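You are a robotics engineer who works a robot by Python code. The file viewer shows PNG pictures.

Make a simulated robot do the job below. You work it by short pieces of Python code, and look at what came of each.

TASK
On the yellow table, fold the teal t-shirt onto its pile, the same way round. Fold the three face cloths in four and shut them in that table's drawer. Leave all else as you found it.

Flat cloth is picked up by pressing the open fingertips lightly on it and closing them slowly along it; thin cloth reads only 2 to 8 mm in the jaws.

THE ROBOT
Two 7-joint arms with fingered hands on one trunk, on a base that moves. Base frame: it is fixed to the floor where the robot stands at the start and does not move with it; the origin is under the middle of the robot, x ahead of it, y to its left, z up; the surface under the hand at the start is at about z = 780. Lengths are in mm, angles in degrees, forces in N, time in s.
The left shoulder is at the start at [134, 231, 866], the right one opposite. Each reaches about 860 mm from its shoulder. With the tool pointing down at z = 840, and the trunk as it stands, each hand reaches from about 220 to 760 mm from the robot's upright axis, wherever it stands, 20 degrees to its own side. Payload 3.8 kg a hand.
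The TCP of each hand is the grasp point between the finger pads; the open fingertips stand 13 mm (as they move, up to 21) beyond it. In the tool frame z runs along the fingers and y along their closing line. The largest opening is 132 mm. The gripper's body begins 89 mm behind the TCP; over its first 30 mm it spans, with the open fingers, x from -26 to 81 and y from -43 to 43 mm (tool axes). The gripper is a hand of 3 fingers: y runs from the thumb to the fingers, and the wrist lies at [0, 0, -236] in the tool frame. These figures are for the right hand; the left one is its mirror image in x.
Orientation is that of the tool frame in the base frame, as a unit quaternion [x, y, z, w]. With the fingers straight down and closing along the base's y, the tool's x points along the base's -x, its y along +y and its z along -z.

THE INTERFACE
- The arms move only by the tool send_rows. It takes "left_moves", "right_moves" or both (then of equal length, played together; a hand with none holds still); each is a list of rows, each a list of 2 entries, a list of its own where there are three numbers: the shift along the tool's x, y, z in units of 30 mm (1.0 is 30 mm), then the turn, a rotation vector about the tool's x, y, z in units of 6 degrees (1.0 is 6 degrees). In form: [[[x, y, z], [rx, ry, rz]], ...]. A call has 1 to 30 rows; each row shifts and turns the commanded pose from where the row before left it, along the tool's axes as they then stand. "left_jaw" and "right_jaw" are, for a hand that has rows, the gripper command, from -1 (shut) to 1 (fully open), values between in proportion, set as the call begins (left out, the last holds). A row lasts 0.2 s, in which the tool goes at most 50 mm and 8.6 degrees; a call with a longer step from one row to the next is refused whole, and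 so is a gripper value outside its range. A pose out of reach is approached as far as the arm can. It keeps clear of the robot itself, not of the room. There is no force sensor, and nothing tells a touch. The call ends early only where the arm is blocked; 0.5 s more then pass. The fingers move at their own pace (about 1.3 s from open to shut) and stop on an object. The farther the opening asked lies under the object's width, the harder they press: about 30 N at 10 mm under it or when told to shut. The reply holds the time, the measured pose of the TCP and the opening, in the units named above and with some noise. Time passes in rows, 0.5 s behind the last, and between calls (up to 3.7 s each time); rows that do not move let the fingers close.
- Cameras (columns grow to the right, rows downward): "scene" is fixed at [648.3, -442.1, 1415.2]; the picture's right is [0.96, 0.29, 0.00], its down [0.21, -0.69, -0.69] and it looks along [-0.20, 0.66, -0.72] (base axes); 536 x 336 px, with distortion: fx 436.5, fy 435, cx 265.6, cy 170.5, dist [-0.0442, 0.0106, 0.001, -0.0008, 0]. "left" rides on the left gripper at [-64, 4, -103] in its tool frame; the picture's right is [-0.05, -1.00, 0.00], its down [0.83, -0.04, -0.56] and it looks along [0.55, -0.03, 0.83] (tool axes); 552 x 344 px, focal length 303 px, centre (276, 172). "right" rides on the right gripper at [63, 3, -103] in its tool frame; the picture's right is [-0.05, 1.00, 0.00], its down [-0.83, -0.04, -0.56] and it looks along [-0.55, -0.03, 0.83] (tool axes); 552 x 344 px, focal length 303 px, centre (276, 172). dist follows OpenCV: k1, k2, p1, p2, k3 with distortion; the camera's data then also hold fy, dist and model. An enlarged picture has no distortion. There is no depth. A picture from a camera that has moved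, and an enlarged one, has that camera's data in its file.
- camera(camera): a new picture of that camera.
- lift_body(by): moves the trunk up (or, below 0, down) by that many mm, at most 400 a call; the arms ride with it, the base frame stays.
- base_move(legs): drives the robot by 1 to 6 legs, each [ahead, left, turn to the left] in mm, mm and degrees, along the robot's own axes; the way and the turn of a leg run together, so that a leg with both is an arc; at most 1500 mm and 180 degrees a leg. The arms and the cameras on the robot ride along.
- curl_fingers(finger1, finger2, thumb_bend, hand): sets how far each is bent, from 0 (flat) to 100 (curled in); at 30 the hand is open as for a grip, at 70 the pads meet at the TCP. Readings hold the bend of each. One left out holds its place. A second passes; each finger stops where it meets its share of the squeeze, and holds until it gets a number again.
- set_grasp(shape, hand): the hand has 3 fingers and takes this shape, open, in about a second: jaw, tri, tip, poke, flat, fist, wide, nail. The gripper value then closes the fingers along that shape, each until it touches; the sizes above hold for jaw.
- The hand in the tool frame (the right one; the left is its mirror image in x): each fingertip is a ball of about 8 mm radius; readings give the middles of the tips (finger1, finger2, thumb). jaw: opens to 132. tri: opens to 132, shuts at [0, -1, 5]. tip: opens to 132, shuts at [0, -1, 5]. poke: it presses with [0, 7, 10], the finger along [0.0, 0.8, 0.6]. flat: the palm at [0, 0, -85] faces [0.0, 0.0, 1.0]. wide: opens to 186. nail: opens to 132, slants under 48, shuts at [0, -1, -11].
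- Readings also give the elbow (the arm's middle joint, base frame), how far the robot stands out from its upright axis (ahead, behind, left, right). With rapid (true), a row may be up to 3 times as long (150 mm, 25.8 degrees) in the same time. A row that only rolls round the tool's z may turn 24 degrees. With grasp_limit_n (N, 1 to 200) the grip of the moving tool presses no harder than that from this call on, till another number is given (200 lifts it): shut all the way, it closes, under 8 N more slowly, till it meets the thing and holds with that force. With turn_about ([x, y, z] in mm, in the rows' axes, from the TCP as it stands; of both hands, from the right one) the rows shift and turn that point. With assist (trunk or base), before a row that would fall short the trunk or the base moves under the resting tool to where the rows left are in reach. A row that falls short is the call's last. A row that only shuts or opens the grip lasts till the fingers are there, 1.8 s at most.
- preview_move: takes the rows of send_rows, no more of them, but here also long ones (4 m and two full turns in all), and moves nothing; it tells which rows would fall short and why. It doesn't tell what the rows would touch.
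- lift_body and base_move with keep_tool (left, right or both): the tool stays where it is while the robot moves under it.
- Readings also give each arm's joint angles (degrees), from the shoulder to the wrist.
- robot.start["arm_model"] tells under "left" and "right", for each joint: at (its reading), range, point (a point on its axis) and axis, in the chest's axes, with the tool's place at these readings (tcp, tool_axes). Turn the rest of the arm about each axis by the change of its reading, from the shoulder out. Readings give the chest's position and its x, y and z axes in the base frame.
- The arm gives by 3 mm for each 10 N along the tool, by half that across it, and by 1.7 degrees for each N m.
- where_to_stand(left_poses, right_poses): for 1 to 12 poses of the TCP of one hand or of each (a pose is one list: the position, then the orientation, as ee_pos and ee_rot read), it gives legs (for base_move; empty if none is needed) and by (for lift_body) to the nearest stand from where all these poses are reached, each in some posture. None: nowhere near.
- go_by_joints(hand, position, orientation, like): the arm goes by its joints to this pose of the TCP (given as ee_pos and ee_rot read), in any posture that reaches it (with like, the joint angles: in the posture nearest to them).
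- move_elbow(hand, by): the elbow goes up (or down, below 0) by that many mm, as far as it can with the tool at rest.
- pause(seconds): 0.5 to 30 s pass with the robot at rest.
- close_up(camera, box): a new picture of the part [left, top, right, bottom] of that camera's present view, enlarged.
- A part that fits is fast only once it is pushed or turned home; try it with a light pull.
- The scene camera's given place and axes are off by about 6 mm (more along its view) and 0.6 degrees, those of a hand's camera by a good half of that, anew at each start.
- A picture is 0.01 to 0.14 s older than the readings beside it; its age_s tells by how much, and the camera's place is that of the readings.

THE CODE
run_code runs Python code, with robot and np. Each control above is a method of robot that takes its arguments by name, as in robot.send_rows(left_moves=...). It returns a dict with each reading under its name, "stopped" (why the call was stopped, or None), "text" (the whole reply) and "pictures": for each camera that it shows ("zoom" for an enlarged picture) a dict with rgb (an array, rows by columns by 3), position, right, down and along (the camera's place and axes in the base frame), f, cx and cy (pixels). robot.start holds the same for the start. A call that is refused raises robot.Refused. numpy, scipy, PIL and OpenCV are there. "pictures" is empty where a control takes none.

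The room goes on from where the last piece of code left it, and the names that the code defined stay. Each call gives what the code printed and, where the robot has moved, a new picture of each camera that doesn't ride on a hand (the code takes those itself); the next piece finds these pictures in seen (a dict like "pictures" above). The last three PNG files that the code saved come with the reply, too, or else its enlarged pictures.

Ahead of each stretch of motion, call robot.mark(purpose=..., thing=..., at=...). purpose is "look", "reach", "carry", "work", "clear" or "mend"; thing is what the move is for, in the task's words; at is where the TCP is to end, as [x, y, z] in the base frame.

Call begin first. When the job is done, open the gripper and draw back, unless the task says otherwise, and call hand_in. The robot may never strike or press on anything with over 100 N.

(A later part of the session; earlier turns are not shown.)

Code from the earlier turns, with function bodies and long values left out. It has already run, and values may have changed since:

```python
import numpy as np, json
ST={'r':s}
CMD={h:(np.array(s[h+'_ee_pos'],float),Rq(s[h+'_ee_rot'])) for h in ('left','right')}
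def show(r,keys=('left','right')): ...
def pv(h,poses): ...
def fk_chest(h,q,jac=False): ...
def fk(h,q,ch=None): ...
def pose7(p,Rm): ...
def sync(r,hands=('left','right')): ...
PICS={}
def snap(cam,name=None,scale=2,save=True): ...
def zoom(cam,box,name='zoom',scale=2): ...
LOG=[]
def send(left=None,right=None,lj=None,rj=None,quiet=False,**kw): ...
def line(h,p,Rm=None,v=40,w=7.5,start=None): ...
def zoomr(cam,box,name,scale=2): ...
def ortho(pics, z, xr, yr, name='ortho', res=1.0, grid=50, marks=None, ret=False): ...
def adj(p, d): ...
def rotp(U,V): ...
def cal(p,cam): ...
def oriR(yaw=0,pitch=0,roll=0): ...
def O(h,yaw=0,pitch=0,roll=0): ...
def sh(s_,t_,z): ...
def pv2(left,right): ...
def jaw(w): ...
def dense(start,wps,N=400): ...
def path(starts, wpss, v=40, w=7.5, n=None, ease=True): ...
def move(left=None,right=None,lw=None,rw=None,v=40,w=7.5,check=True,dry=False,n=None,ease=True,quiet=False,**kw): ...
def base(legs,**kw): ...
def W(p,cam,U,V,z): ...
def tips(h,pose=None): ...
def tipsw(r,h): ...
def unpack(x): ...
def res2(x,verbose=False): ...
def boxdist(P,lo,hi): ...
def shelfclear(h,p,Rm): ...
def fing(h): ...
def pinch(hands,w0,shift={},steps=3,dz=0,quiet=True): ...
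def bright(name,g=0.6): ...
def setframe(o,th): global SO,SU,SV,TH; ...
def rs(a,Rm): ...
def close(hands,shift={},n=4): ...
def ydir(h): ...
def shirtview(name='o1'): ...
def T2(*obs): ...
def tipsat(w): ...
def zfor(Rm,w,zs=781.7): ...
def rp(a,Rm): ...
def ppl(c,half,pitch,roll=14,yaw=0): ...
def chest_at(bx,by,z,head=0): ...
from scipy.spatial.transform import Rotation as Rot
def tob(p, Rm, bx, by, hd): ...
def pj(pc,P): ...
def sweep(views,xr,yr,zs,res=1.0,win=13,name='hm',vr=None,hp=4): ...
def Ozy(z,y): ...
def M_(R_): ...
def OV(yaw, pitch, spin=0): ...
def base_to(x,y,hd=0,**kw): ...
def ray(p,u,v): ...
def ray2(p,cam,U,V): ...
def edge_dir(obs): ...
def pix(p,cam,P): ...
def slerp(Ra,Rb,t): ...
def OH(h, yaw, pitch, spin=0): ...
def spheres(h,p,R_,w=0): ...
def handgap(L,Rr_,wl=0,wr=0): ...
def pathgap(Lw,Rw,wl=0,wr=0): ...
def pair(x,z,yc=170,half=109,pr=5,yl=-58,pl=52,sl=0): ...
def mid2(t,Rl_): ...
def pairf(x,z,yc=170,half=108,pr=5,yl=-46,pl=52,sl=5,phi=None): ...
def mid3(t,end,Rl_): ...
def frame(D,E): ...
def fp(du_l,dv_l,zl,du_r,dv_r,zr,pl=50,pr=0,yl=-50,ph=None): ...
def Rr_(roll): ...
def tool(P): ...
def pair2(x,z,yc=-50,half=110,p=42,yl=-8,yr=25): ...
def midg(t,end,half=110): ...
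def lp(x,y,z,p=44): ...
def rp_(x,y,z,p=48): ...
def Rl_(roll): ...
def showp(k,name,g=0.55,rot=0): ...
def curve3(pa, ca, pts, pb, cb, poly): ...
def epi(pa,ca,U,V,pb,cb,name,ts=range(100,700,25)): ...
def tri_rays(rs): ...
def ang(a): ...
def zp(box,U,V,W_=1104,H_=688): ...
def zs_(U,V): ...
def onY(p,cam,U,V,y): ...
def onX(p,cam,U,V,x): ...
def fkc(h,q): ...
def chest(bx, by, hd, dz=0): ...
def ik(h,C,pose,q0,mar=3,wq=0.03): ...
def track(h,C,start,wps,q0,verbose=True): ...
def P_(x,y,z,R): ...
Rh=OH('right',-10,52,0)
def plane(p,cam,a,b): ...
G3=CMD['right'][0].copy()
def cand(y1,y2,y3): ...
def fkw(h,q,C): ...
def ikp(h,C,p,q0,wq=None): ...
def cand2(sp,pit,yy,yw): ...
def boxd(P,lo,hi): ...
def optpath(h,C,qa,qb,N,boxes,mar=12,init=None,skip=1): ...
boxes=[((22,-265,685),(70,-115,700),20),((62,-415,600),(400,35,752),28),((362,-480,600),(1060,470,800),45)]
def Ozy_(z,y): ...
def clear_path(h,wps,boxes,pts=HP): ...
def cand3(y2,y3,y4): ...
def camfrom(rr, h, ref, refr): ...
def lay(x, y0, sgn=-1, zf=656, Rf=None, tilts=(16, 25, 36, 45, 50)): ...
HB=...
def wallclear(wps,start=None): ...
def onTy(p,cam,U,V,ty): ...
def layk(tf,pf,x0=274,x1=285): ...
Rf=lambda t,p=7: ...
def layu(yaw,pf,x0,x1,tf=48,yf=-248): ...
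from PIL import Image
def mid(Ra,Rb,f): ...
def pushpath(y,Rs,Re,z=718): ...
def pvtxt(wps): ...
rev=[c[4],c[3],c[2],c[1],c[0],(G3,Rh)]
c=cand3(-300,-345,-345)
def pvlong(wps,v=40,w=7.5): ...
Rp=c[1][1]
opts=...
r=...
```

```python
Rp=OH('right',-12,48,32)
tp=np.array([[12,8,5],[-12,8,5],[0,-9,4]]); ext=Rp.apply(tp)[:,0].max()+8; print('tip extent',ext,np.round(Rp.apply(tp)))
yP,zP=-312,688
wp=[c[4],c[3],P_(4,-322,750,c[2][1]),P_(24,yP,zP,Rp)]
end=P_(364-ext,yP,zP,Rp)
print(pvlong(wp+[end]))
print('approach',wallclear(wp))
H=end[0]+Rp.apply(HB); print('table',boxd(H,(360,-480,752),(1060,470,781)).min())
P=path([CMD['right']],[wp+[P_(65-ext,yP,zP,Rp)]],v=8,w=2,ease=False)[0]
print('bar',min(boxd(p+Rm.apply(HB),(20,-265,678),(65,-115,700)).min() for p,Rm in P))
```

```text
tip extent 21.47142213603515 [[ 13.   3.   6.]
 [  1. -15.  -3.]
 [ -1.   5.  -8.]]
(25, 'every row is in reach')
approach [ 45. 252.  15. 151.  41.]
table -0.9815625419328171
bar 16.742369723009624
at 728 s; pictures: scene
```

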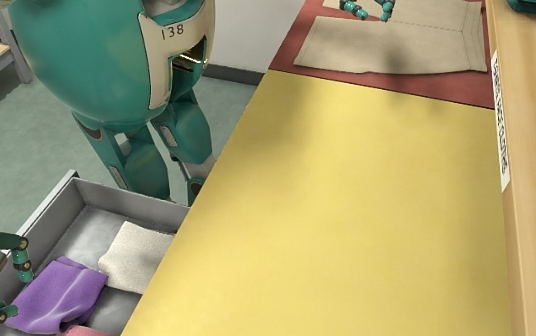

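```python
d=boxd(H,(360,-480,752),(1060,470,781))
for i in np.argsort(d)[:6]: print(HB[i],np.round(H[i]),round(d[i],1))
print(HB.tolist())
for yaw,pit,sp in ((-12,54,32),(-12,58,25),(-8,56,40),(-12,60,10),(-12,62,30)):
    Rq=OH('right',yaw,pit,sp); e=Rq.apply(tp)[:,0].max()+8
    for zz in (688,):
        wq=[c[4],c[3],P_(4,-322,750,c[2][1]),P_(22,yP,zz,Rq)]; en=P_(364-e,yP,zz,Rq)
        print(yaw,pit,sp,zz,round(e,1),pvlong(wq+[en]),'table',np.round(boxd(en[0]+Rq.apply(HB),(360,-480,752),(1060,470,781)).min()),wallclear(wq))
```

```text
[ 25.  66. -33.] [ 361. -330.  762.] -1.0
[-25.  66. -33.] [ 335. -368.  742.] 27.2
[ 83.  18. -88.] [ 330. -247.  791.] 31.6
[ 0. 48. -3.] [ 362. -342.  720.] 31.7
[ 25.  48. -70.] [ 326. -313.  775.] 33.9
[ 83. -18. -88.] [ 314. -224.  768.] 46.0
[[-25.0, 66.0, -33.0], [-25.0, -66.0, -33.0], [-25.0, 48.0, -70.0], [-25.0, -48.0, -70.0], [-25.0, 46.0, -95.0], [-25.0, -46.0, -95.0], [-25.0, 45.0, -118.0], [-25.0, -45.0, -118.0], [-25.0, 45.0, -140.0], [-25.0, -45.0, -140.0], [-25.0, 45.0, -165.0], [-25.0, -45.0, -165.0], [-25.0, 45.0, -190.0], [-25.0, -45.0, -190.0], [-25.0, 48.0, -236.0], [-25.0, -48.0, -236.0], [25.0, 66.0, -33.0], [25.0, -66.0, -33.0], [25.0, 48.0, -70.0], [25.0, -48.0, -70.0], [25.0, 46.0, -95.0], [25.0, -46.0, -95.0], [25.0, 45.0, -118.0], [25.0, -45.0, -118.0], [25.0, 45.0, -140.0], [25.0, -45.0, -140.0], [25.0, 45.0, -165.0], [25.0, -45.0, -165.0], [25.0, 45.0, -190.0], [25.0, -45.0, -190.0], [25.0, 48.0, -236.0], [25.0, -48.0, -236.0], [83.0, -18.0, -88.0], [83.0, -18.0, -122.0], [83.0, 18.0, -88.0], [83.0, 18.0, -122.0], [-62.0, -18.0, -105.0], [-62.0, -18.0, -155.0], [-62.0, 18.0, -105.0], [-62.0, 18.0, -155.0], [0.0, 32.0, 12.0], [0.0, -32.0, 12.0], [0.0, 48.0, -3.0], [0.0, -48.0, -3.0]]
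-12 54 32 688 20.7 (25, 'every row is in reach') table 6.0 [ 45. 253.  18. 151.  43.]
-12 58 25 688 20.1 (26, 'every row is in reach') table 8.0 [ 45. 250.  18. 151.  42.]
-8 56 40 688 20.3 (25, 'every row is in reach') table 10.0 [ 45. 262.  19. 151.  41.]
-12 60 10 688 19.3 (28, 'every row is in reach') table 7.0 [ 45. 245.  16. 151.  44.]
-12 62 30 688 19.6 (26, 'every row is in reach') table 14.0 [ 45. 253.  20. 151.  39.]
at 728 s; pictures: scene
```

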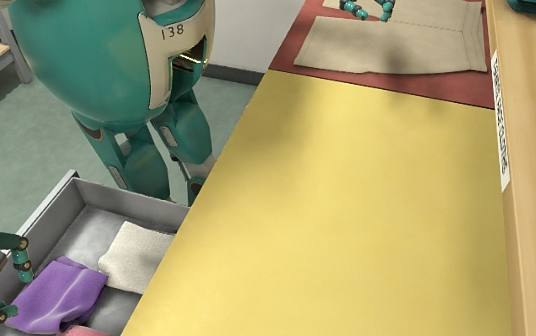

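```python
Rp=OH('right',-12,60,32); ext=Rp.apply(tp)[:,0].max()+8; print(ext)
wp=[c[4],c[3],P_(4,-322,750,c[2][1]),P_(24,yP,zP,Rp)]
print(pvlong(wp+[P_(364-ext,yP,zP,Rp)]), wallclear(wp))
robot.mark(purpose='reach',thing="the yellow table's drawer",at=[24,yP,zP])
r=move(right=wp,rw=0,v=42,w=7.8)
print(r['right_joint angles'],r['right_elbow'])
p=snap('right','push0'); bright if False else None
showp('push0','push0',0.7)
```

```text
19.898021819045425
(26, 'every row is in reach') [ 45. 253.  18. 151.  38.]
t 733.0 stopped None base [141.5, 276.5, -14.9] chest [126.9, 278.1, 1181.4] trunk [-479.0, 2.0]
Traceback (most recent call last):
  File "code350", line 5, in <module>
    r=move(right=wp,rw=0,v=42,w=7.8)
  File "code18", line 35, in move
    r=send(P['left'][i:i+30] if 'left' in P else None,P['right'][i:i+30] if 'right' in P else None,None if lw is None else jaw(lw),None if rw is None else jaw(rw),quiet=quiet or i+30<N,**kw)
  File "code8", line 16, in send
    if not quiet: show(r,[h for h,x in (('left',left),('right',right)) if x is not None])
                  ~~~~^^^^^^^^^^^^^^^^^^^^^^^^^^^^^^^^^^^^^^^^^^^^^^^^^^^^^^^^^^^^^^^^^^^
  File "code4", line 27, in show
    p,Rm=np.array(r[h+'_ee_pos']),Rq(r[h+'_ee_rot'])
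                                  ~~^^^^^^^^^^^^^^^^
TypeError: 'scipy.spatial.transform._rotation.Rotation' object is not callable
at 733 s; pictures: scene
```

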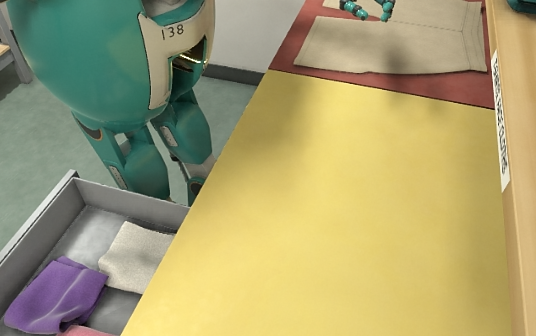

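```python
Rq=lambda q: Rot.from_quat(q)
r=ST['r']; show(r,['right']); print(r['right_joint angles'],r['right_elbow'],r['right_fingertips'],CMD['right'][0])
p=snap('right','push0'); showp('push0','push0',0.7)
print(np.round(tips('right')))
```

```text
t 733.0 stopped None base [141.5, 276.5, -14.9] chest [126.9, 278.1, 1181.4] trunk [-479.0, 2.0]
  right [  22.6 -310.3  687. ] z [0.85, -0.18, -0.5] y [0.31, -0.6, 0.74] w 0.0 err [-1.4  1.7 -1. ] 0.3 J [-32.6, 70.2, -54.6, 66.8, -117.2, -68.8, -138.5] elb [-111.1, -207.0, 1088.9]
[-32.6, 70.2, -54.6, 66.8, -117.2, -68.8, -138.5] [-111.1, -207.0, 1088.9] [[12.1, 1.1, 2.8], [-11.6, 0.1, 2.9], [0.3, 0.8, -0.4]] [  24. -312.  688.]
[[  31. -302.  692.]
 [  20. -320.  680.]
 [  23. -310.  688.]]
at 733 s; pictures: push0.png
```

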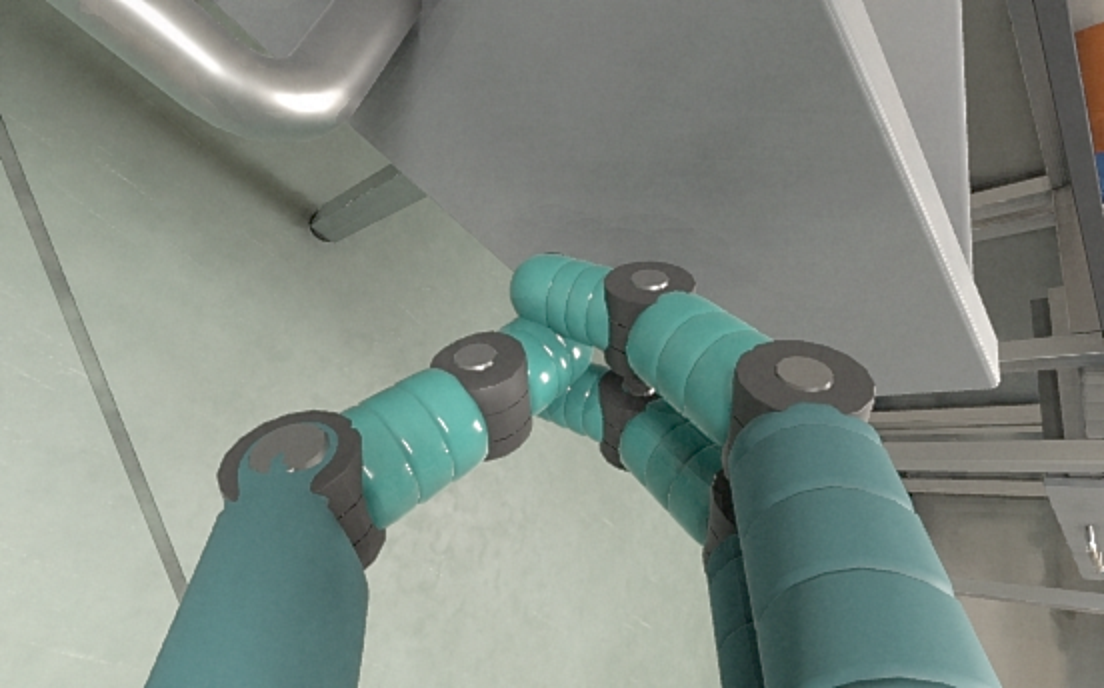

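```python
steps=[9,11,12,16,22,27,30,30,30,30,28,24,17,11,6]
xs=24+np.cumsum(steps); print(xs)
rows=[(np.array([x,yP,zP],float),Rp) for x in xs]
t=pv2(None,rows); print(t)
assert 'every row is in reach' in t
robot.mark(purpose='work',thing="the yellow table's drawer",at=[346,yP,zP])
r=send(right=rows)
p=snap('right','push1'); showp('push1','push1',0.7); snap('scene','s_push1')
```

```text
[ 33  44  56  72  94 121 151 181 211 241 269 293 310 321 327]
every row is in reach
t 736.4 stopped None base [141.5, 276.5, -14.9] chest [126.7, 278.1, 1181.7] trunk [-479.0, 2.0]
  right [ 325.3 -310.2  687.3] z [0.85, -0.18, -0.5] y [0.31, -0.61, 0.73] w 0.0 err [-1.7  1.8 -0.7] 0.2 J [-10.5, 71.5, -41.0, 88.4, -96.2, -27.6, -162.5] elb [-27.9, -242.0, 1061.1]
at 736 s; pictures: scene, push1.png, s_push1.png
```

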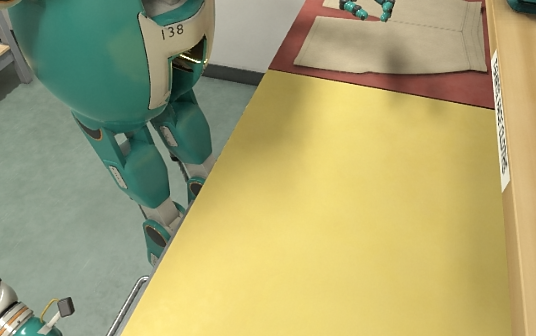

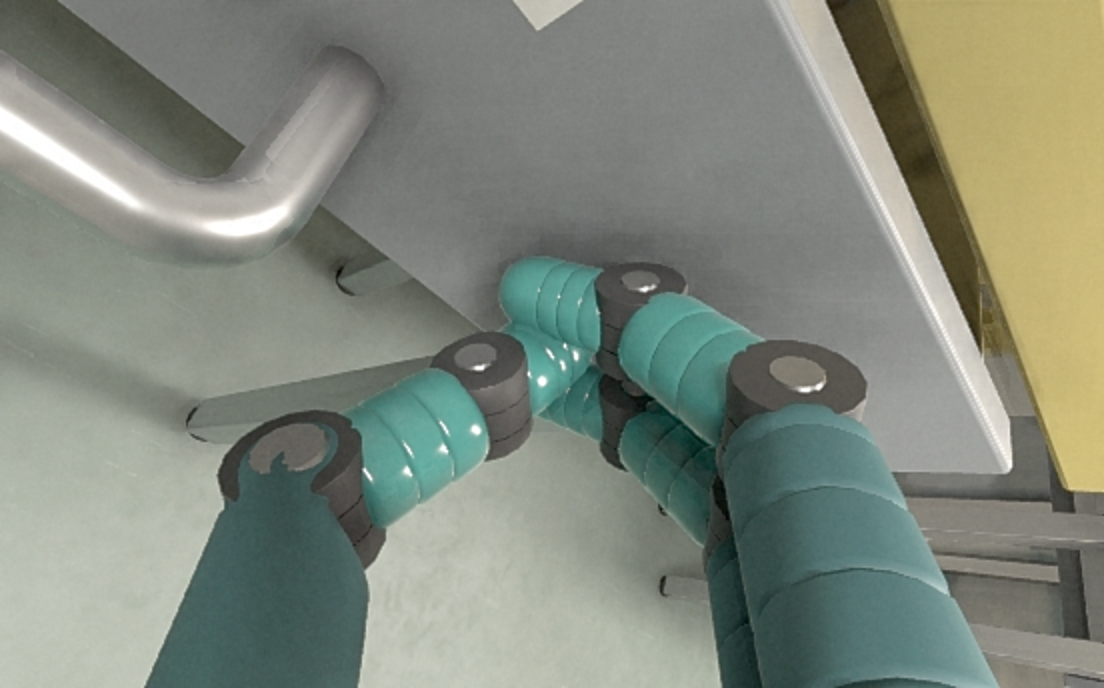

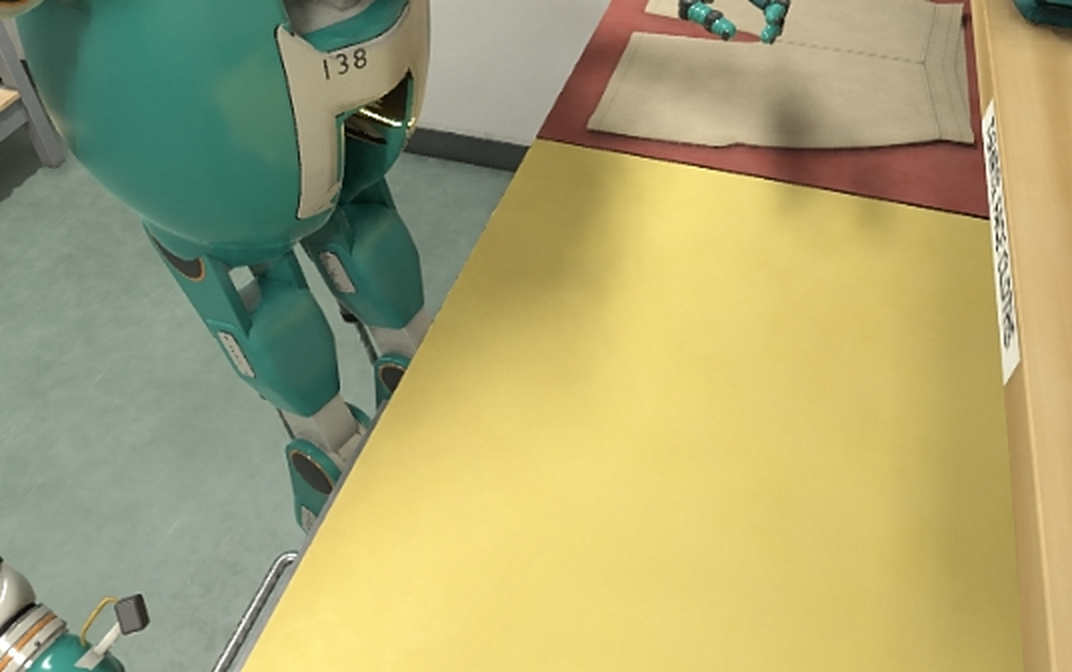

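```python
s0=robot.start['pictures']['scene']['rgb']; s1=PICS['s_push1']['rgb']
box=(95,255,175,336)
a=Image.fromarray(np.asarray(s0)).crop(box).resize((560,567),Image.BICUBIC); b=Image.fromarray(np.asarray(s1)).crop(box).resize((560,567),Image.BICUBIC)
im=Image.new('RGB',(1120,567)); im.paste(a,(0,0)); im.paste(b,(560,0)); im.save('cmp.png')
p=PICS['push1']
# panel's top outer corner and the table's near corner, in the hand camera
for x in (340,344,348): print(x,np.round(onX(p,'right',1000,470,x)))
print('table corner',np.round(W(p,'right',1064,489,757)))
print(ST['r']['right_fingertips'],ST['r']['right_bend'])
```

```text
340 [ 340. -414.  747.]
344 [ 344. -423.  746.]
348 [ 348. -432.  744.]
table corner [ 345. -439.  757.]
[[12.0, -0.6, 1.5], [-11.6, 0.1, 2.9], [0.3, 0.8, -0.4]] [74.0, 73.0, 73.0]
at 736 s; pictures: cmp.png
```

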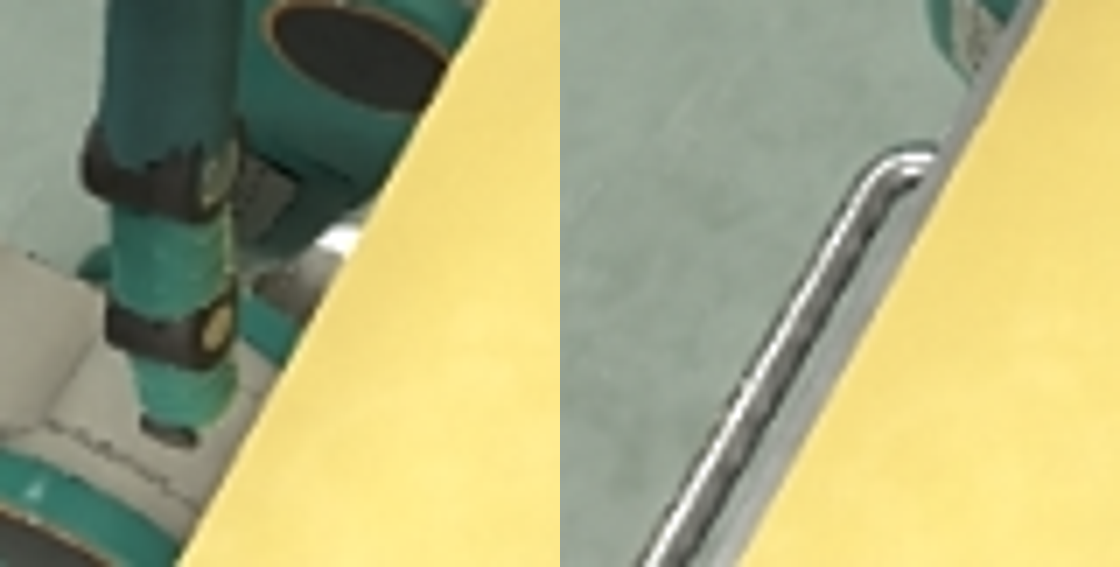

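```python
print('bar now',np.round(W(PICS['s_push1'],'scene',242.8,624.2,690)))
xs=[332,338,343,347,350,352]
rows=[(np.array([x,yP,zP],float),Rp) for x in xs]
r=send(right=rows)
print(r['right_fingertips'],r['right_bend'])
p=snap('right','push2'); showp('push2','push2',0.7); snap('scene','s_push2')
```

```text
bar now [ 296. -194.  690.]
t 737.8 stopped None base [141.5, 276.5, -14.9] chest [126.6, 278.1, 1181.6] trunk [-479.0, 2.0]
  right [ 349.9 -309.9  687.3] z [0.85, -0.18, -0.5] y [0.31, -0.6, 0.74] w 0.0 err [-2.1  2.1 -0.7] 0.3 J [-7.8, 69.9, -40.0, 87.7, -93.8, -24.3, -165.5] elb [-17.9, -240.9, 1052.0]
[[12.0, -0.6, 1.5], [-11.6, 0.1, 2.9], [0.3, 0.8, -0.4]] [74.0, 73.0, 73.0]
at 738 s; pictures: scene, push2.png, s_push2.png
```

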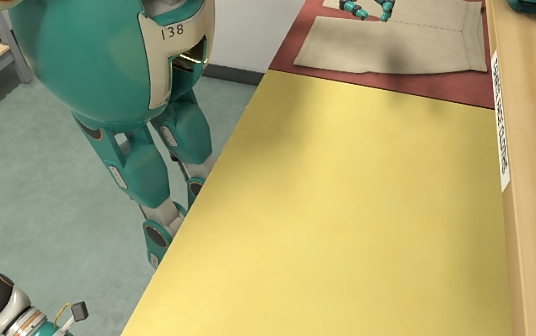

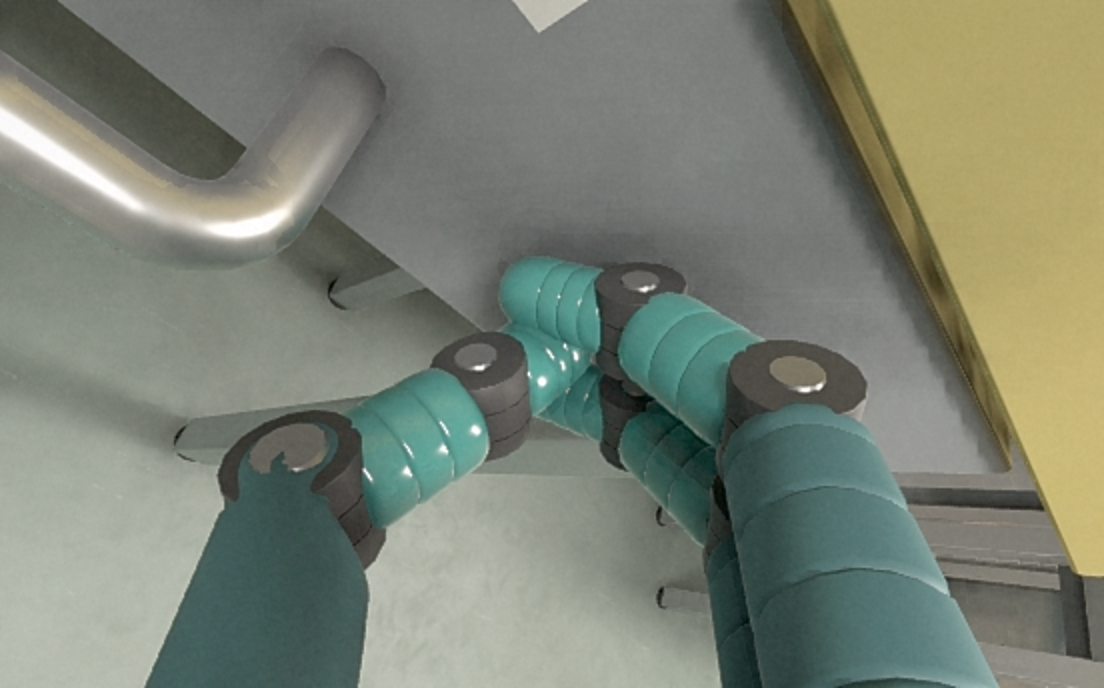

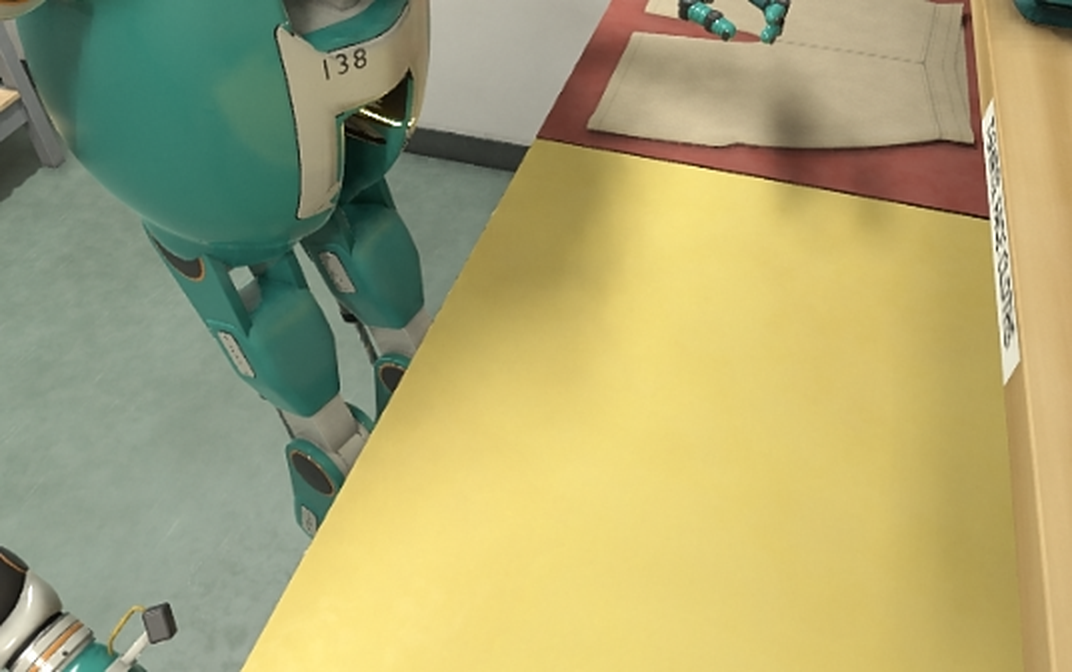

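```python
rows=[(np.array([x,yP,zP],float),Rp) for x in (355,358,360,361.5)]
r=send(right=rows)
print(r['right_fingertips'],r['right_bend'])
p=snap('right','push3'); showp('push3','push3',0.7)
```

```text
t 738.8 stopped None base [141.4, 276.4, -14.9] chest [125.5, 278.1, 1181.5] trunk [-479.0, 2.0]
  right [ 352.6 -311.6  688.1] z [0.85, -0.18, -0.5] y [0.31, -0.6, 0.74] w 0.0 err [-8.9  0.4  0.1] 0.3 J [-7.3, 69.7, -39.8, 87.5, -93.3, -23.7, -165.9] elb [-17.0, -241.0, 1051.0]
[[11.7, -3.3, -0.4], [-11.6, 0.1, 2.9], [0.6, 2.4, -0.6]] [76.0, 73.0, 74.0]
at 739 s; pictures: scene, push3.png
```

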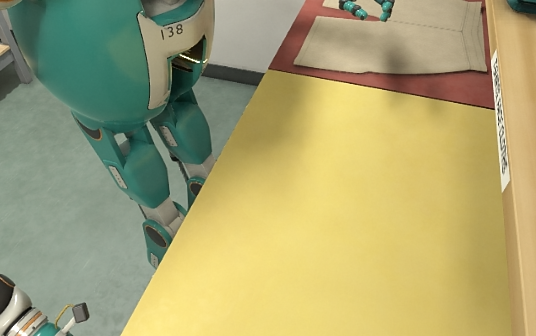

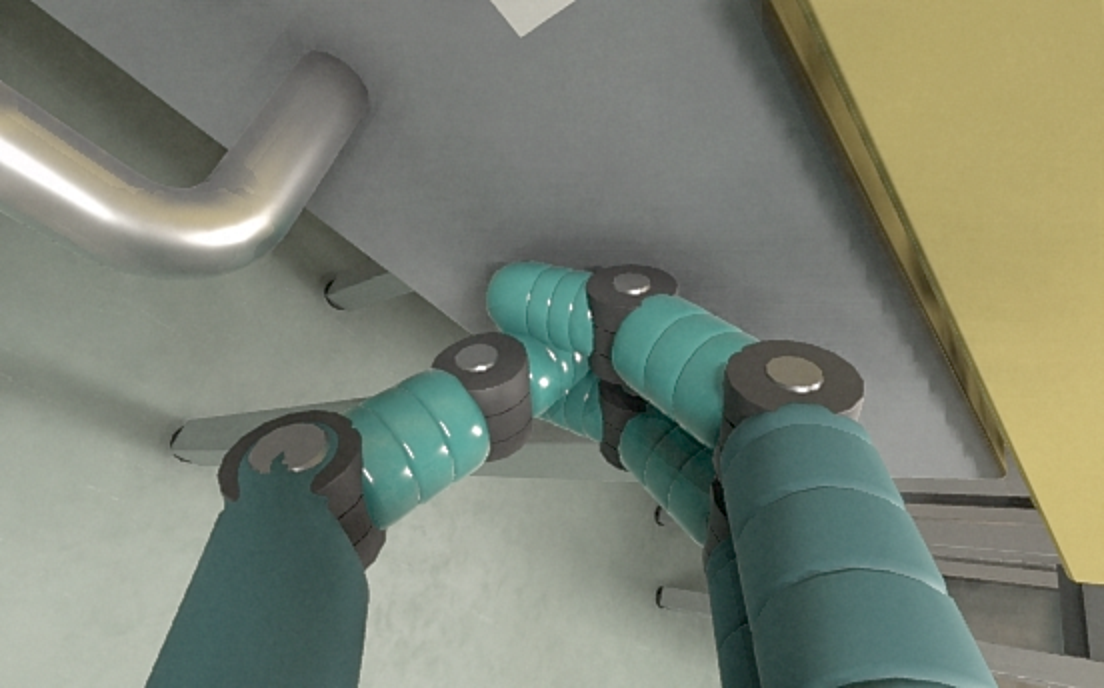

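```python
robot.mark(purpose='clear',thing="the yellow table's drawer",at=[190,-300,790])
r=move(right=[P_(300,yP,zP+8,Rp)],v=35,n=2,ease=False)
r=move(right=[P_(240,-308,730,Rp),P_(190,-300,790,Rp)],rw=110,v=30)
p=snap('right','end_r'); showp('end_r','end_r',0.75); p=snap('left','end_l'); showp('end_l','end_l',0.75)
print(boxes)
```

```text
t 739.7 stopped None base [141.6, 276.5, -14.8] chest [127.3, 278.1, 1181.5] trunk [-479.0, 2.0]
  right [ 299.8 -310.3  695.5] z [0.85, -0.18, -0.5] y [0.31, -0.6, 0.74] w 0.0 err [-0.2  1.7 -0.5] 0.2 J [-14.7, 73.9, -40.5, 90.5, -97.4, -30.7, -160.6] elb [-40.1, -243.0, 1078.0]
t 741.4 stopped None base [141.5, 276.5, -14.9] chest [127.1, 278.1, 1181.4] trunk [-479.0, 2.0]
  right [ 189.1 -297.7  790.1] z [0.85, -0.18, -0.5] y [0.3, -0.61, 0.73] w 109.2 err [-0.9  2.3  0.1] 0.2 J [-41.5, 94.7, -36.2, 107.5, -93.2, -52.6, -157.5] elb [-46.9, -257.0, 1205.0]
[((22, -265, 685), (70, -115, 700), 20), ((62, -415, 600), (400, 35, 752), 28), ((362, -480, 600), (1060, 470, 800), 45)]
at 741 s; pictures: scene, end_r.png, end_l.png
```

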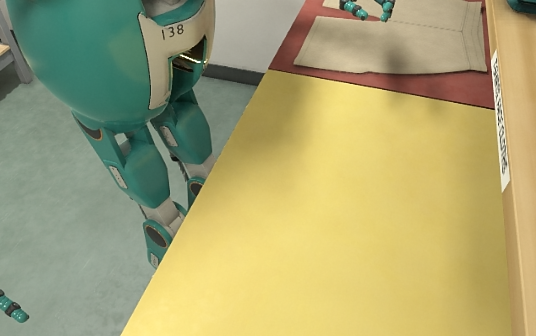

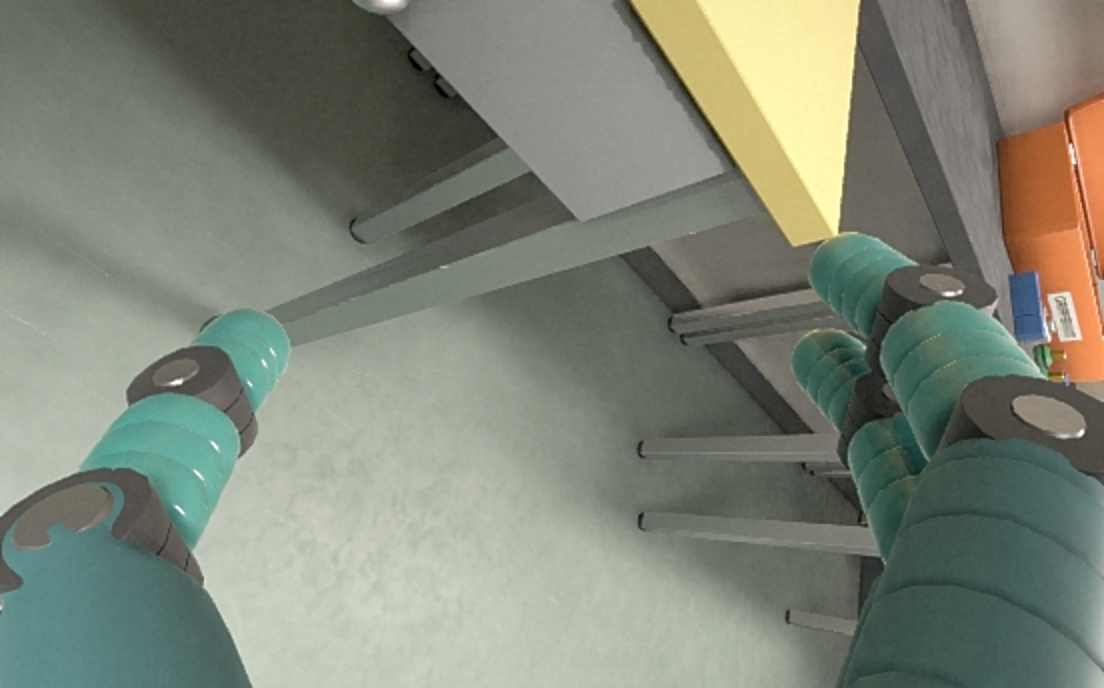

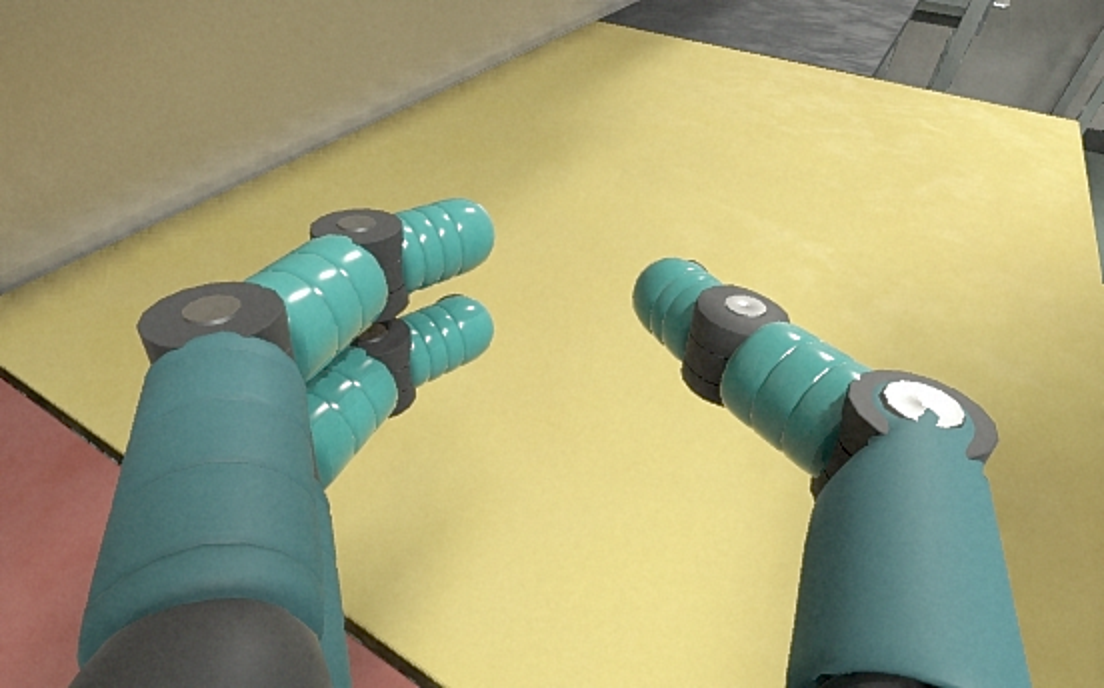

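```python
p=PICS['end_r']
print('panel lower corner',np.round(onX(p,'right',582,220,364)),' at z650:',np.round(W(p,'right',582,220,650)))
zoom('right',[170,0,440,168],'z_drawer'); zoom('scene',[440,0,536,60],'z_pile')
s=snap('scene','s_end',save=False)
a=Image.fromarray(np.asarray(robot.start['pictures']['scene']['rgb'])); b=Image.fromarray(s['rgb'])
im=Image.new('RGB',(1072,336)); im.paste(a,(0,0)); im.paste(b,(536,0)); im.save('cmp.png')
r=ST['r']; print(r['left_width'],r['right_width'],r['left_ee_pos'],r['right_ee_pos'])
```

```text
panel lower corner [ 364. -407.  651.]  at z650: [ 365. -407.  650.]
30.0 109.2 [607.7, 441.7, 985.4] [189.1, -297.7, 790.1]
at 741 s; pictures: z_drawer.png, z_pile.png, cmp.png
```

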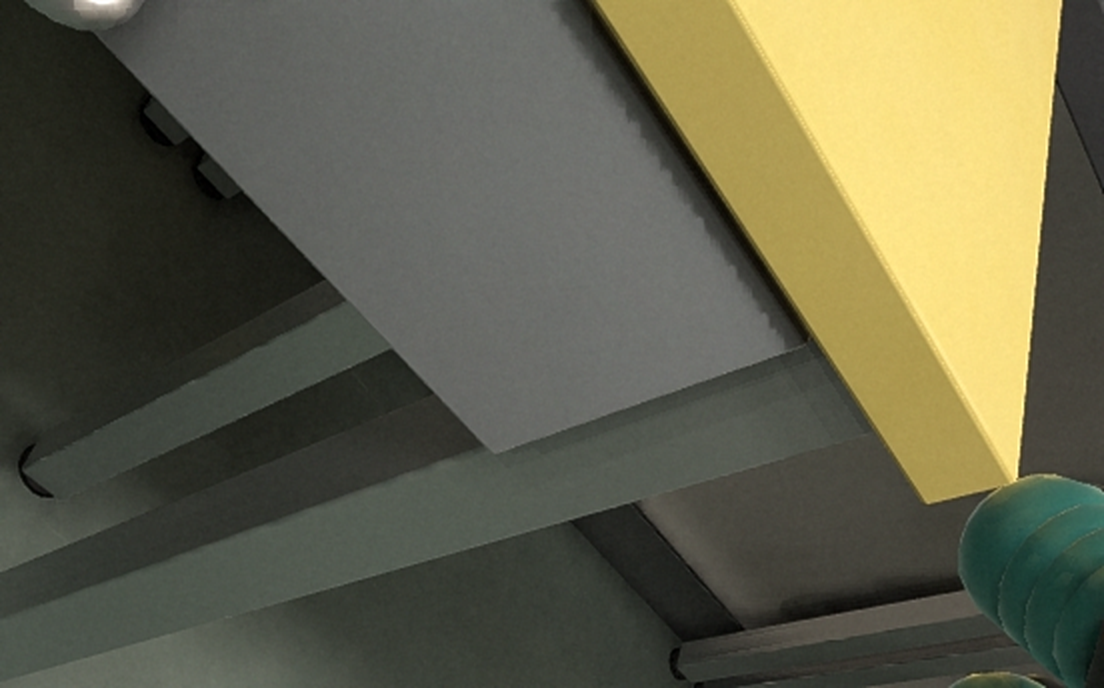

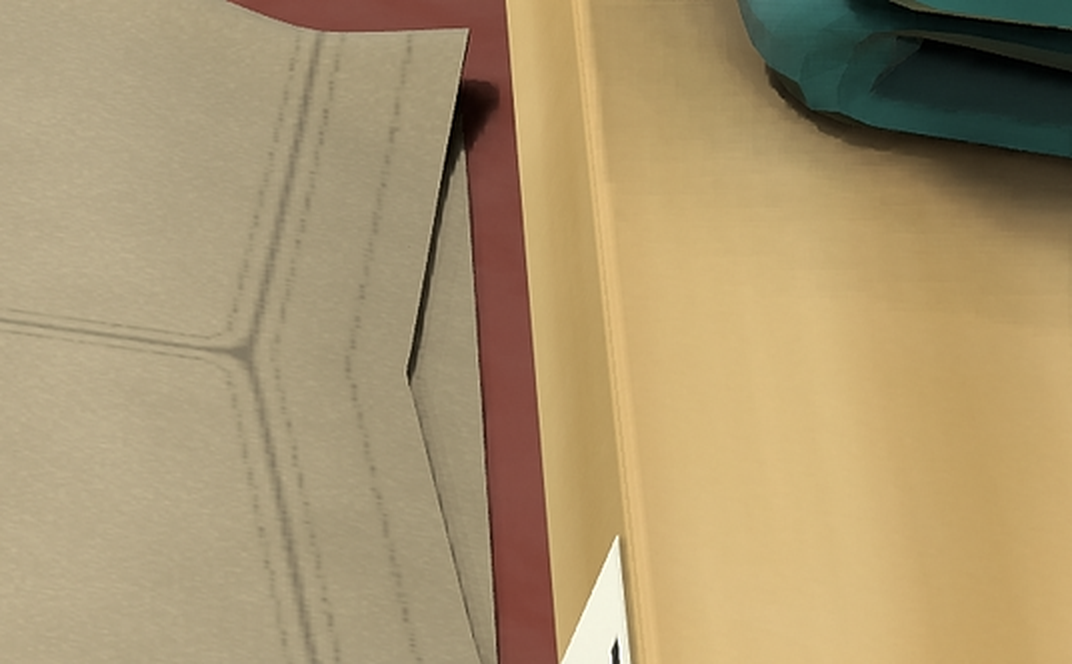

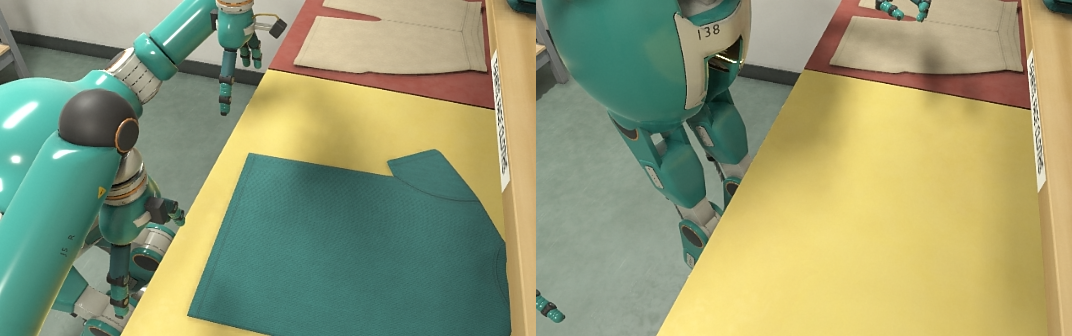

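```python
for k in ['shelfR3','zR3','pkL','pkR','pL','pR','uR','uL','uR2','uR3','s0','Sx','s']:
    p=PICS[k]; print(k,np.round(p['position']),np.round(p['along'],2),p.get('t'),p['rgb'].shape)
ks=['pL','pR','uR','uL','uR2','uR3']
im=Image.new('RGB',(1656,688))
for i,k in enumerate(ks): im.paste(Image.fromarray(np.asarray(PICS[k]['rgb'])).resize((552,344)),(552*(i%3),344*(i//3)))
im.save('old.png')
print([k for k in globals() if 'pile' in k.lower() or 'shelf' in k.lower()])
```

```text
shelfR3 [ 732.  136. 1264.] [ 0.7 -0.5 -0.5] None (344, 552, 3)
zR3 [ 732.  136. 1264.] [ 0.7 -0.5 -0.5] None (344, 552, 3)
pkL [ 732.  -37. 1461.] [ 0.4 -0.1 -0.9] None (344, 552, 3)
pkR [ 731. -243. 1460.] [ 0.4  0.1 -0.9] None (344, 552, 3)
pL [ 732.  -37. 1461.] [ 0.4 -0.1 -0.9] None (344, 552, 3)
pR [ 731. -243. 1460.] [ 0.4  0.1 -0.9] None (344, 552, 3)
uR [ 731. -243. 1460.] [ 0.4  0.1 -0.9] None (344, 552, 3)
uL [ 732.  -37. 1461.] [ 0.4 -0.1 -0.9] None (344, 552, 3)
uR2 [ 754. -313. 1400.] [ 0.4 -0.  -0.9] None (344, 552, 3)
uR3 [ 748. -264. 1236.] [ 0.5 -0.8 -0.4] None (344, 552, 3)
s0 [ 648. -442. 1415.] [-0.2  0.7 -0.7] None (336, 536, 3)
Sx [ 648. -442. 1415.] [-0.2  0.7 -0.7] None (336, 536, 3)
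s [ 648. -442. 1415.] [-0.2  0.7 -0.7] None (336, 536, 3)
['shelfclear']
at 741 s; pictures: old.png
```

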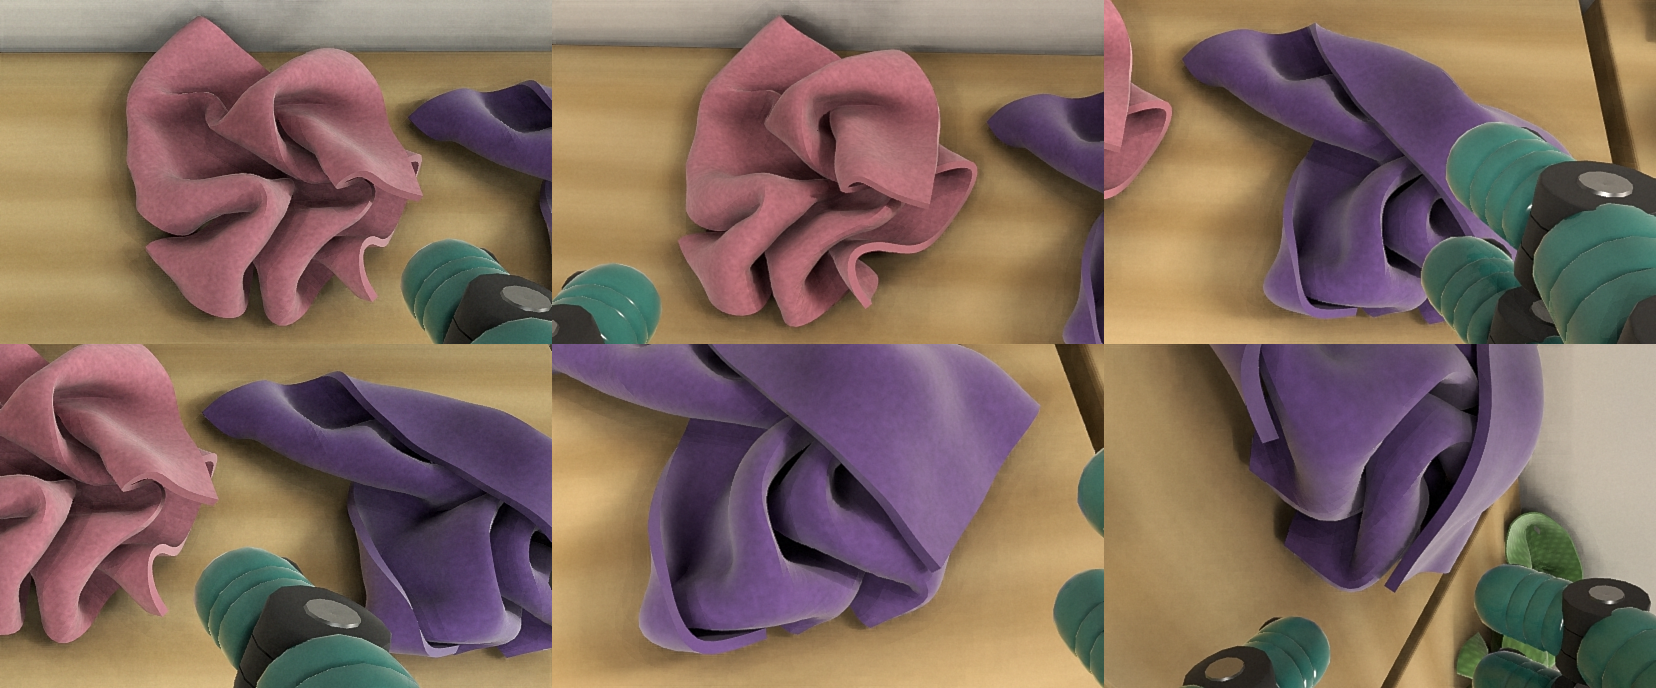

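```python
keys=list(PICS.keys()); print(keys)
sc=[k for k in keys if PICS[k]['rgb'].shape[:2]==(336,536) and PICS[k]['f']<500]
print(sc)
sel=sc[-11:]
im=Image.new('RGB',(4*280,3*160))
from PIL import ImageDraw
for i,(k,a) in enumerate([('start',robot.start['pictures']['scene']['rgb'])]+[(k,PICS[k]['rgb']) for k in sel]):
    t=Image.fromarray(np.asarray(a)).crop((494,0,536,24)).resize((280,160),Image.BICUBIC); ImageDraw.Draw(t).text((4,140),k,fill=(255,0,0)); im.paste(t,(280*(i%4),160*(i//4)))
im.save('pilecmp.png')
hk=[k for k in keys if PICS[k]['rgb'].shape[:2]==(344,552) and PICS[k]['position'][2]>1200 and PICS[k]['position'][1]>0]
print([(k,np.round(PICS[k]['position']).tolist()) for k in hk])
sel=hk[-12:]
im=Image.new('RGB',(4*414,3*258))
for i,k in enumerate(sel):
    t=Image.fromarray(np.asarray(PICS[k]['rgb'])).resize((414,258)); ImageDraw.Draw(t).text((4,240),k,fill=(255,0,0)); im.paste(t,(414*(i%4),258*(i//4)))
im.save('pileold.png')
```

```text
['R1', 'L1', 'S1', 'R2', 'Z2a', 'Z2b', 'Z2c', 'L2', 'R2b', 'Za', 'Zb', 'Zc', 'La', 'Ra', 'Lb', 'Rb', 'z1', 'z2', 'z3', 'Sx', 'tmp', 'L5', 's', 'l', 'r', 'z', 'shelfR0', 'shelfR1', 'shelfR2', 'shelfL2', 'zR', 'zL', 'shelfR3', 'zR3', 'r0', 'zl', 'zs', 'zr', 'l0', 'pkL', 'pkR', 'pL', 'pR', 'uR', 'uL', 'pkR2', 'z0', 'uR2w', 'uR2', 'uR3', 's0', 'start_left', 'start_right', 'hdl0', 'hdl1', 'zw', 'zw2', 'zl2', 'zr2', 'zp', 'zp2', 'z_pink', 'z_purple', 'z_scene', 'push0', 'push1', 's_push1', 'push2', 's_push2', 'push3', 'end_r', 'end_l', 'z_drawer', 'z_pile', 's_end']
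['S1', 'Sx', 's', 's0', 's_push1', 's_push2', 's_end']
[('L1', [466.0, 177.0, 1246.0]), ('L2', [582.0, 314.0, 1494.0]), ('Za', [582.0, 314.0, 1494.0]), ('Zb', [582.0, 314.0, 1494.0]), ('Zc', [582.0, 314.0, 1494.0]), ('shelfR0', [701.0, 159.0, 1478.0]), ('shelfR1', [809.0, 212.0, 1453.0]), ('shelfR2', [802.0, 95.0, 1465.0]), ('shelfL2', [788.0, 334.0, 1484.0]), ('zR', [802.0, 95.0, 1465.0]), ('zL', [788.0, 334.0, 1484.0]), ('shelfR3', [732.0, 136.0, 1264.0]), ('zR3', [732.0, 136.0, 1264.0])]
at 741 s; pictures: pilecmp.png, pileold.png
```

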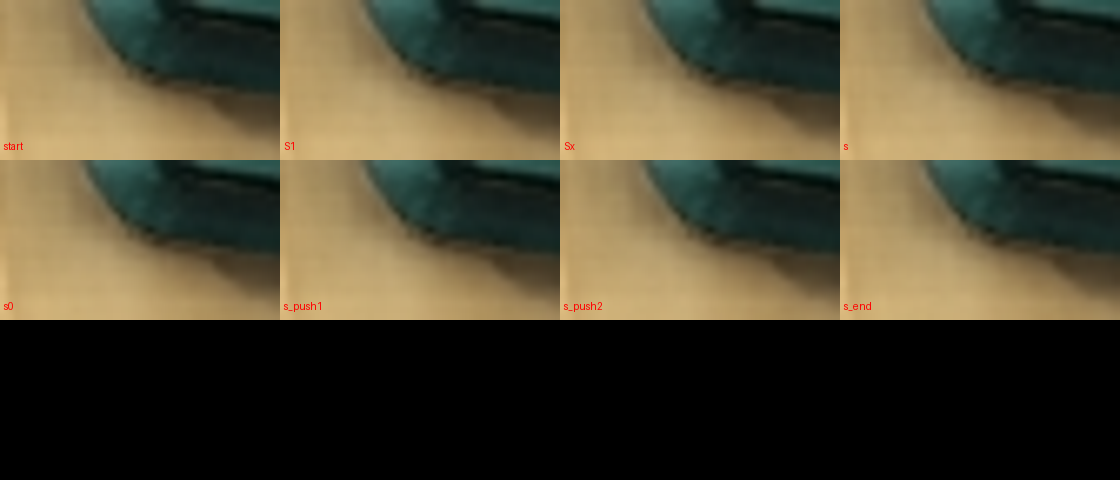

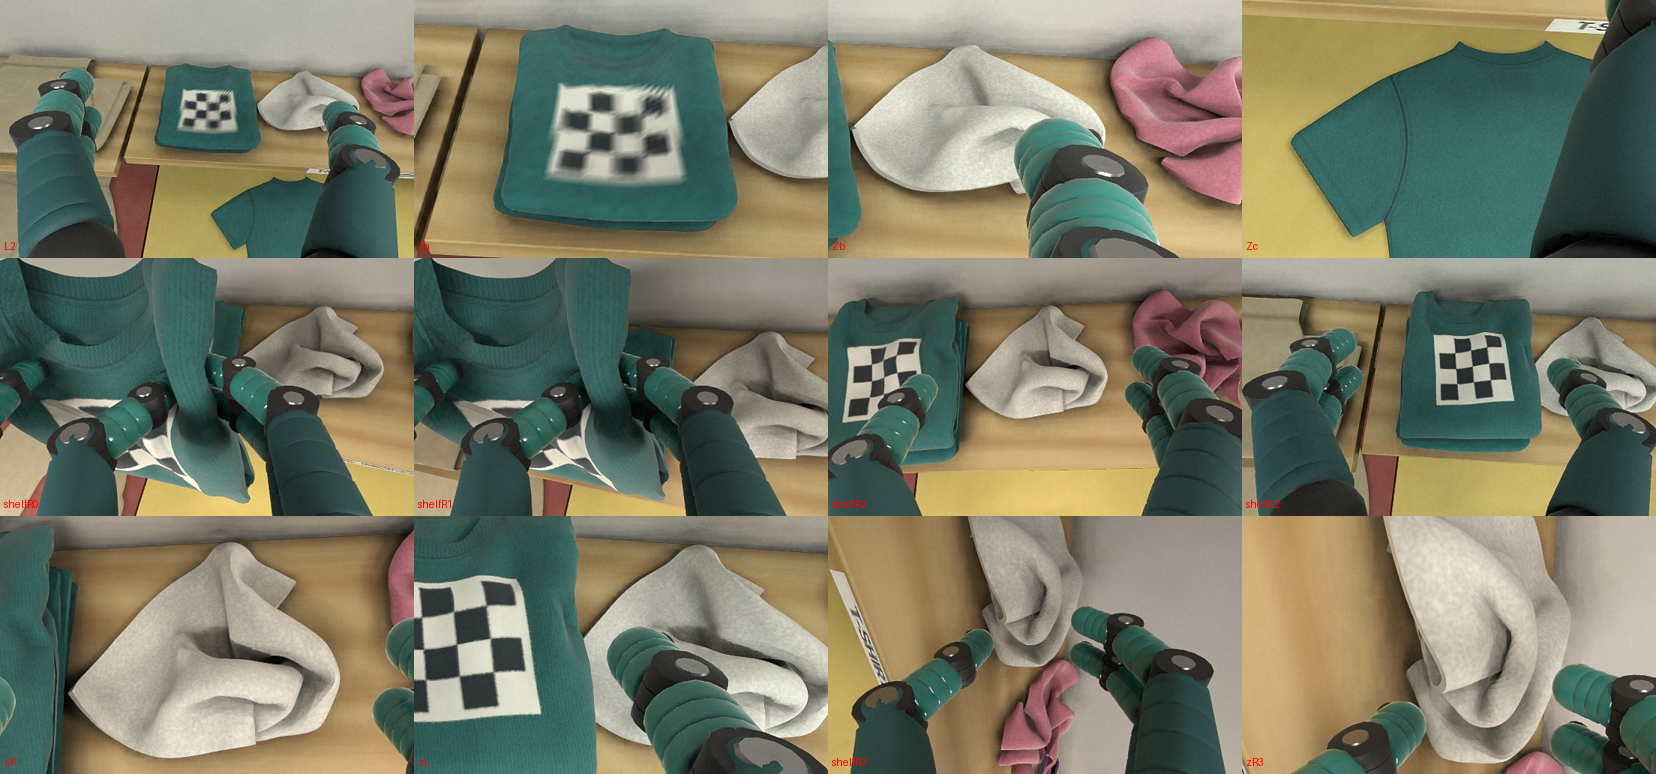

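```python
sel=['pkL','pkR','pkR2','l0','uR2w','l']
im=Image.new('RGB',(3*552,2*344))
for i,k in enumerate(sel):
    print(k,np.round(PICS[k]['position']),np.round(PICS[k]['along'],1),PICS[k]['f'])
    t=Image.fromarray(np.asarray(PICS[k]['rgb'])).resize((552,344)); ImageDraw.Draw(t).text((4,330),k,fill=(255,0,0)); im.paste(t,(552*(i%3),344*(i//3)))
im.save('pileold.png')
```

```text
pkL [ 732.  -37. 1461.] [ 0.4 -0.1 -0.9] 303.1
pkR [ 731. -243. 1460.] [ 0.4  0.1 -0.9] 303.1
pkR2 [ 766. -246. 1232.] [ 0.9  0.  -0.4] 303.1
l0 [ 589.  276. 1164.] [ 0.6 -0.5 -0.7] 303.1
uR2w [ 754. -313. 1400.] [ 0.4 -0.  -0.9] 303.1
l [ 502.  222. 1126.] [ 0.5 -0.7 -0.6] 303.1
at 741 s; pictures: pileold.png
```

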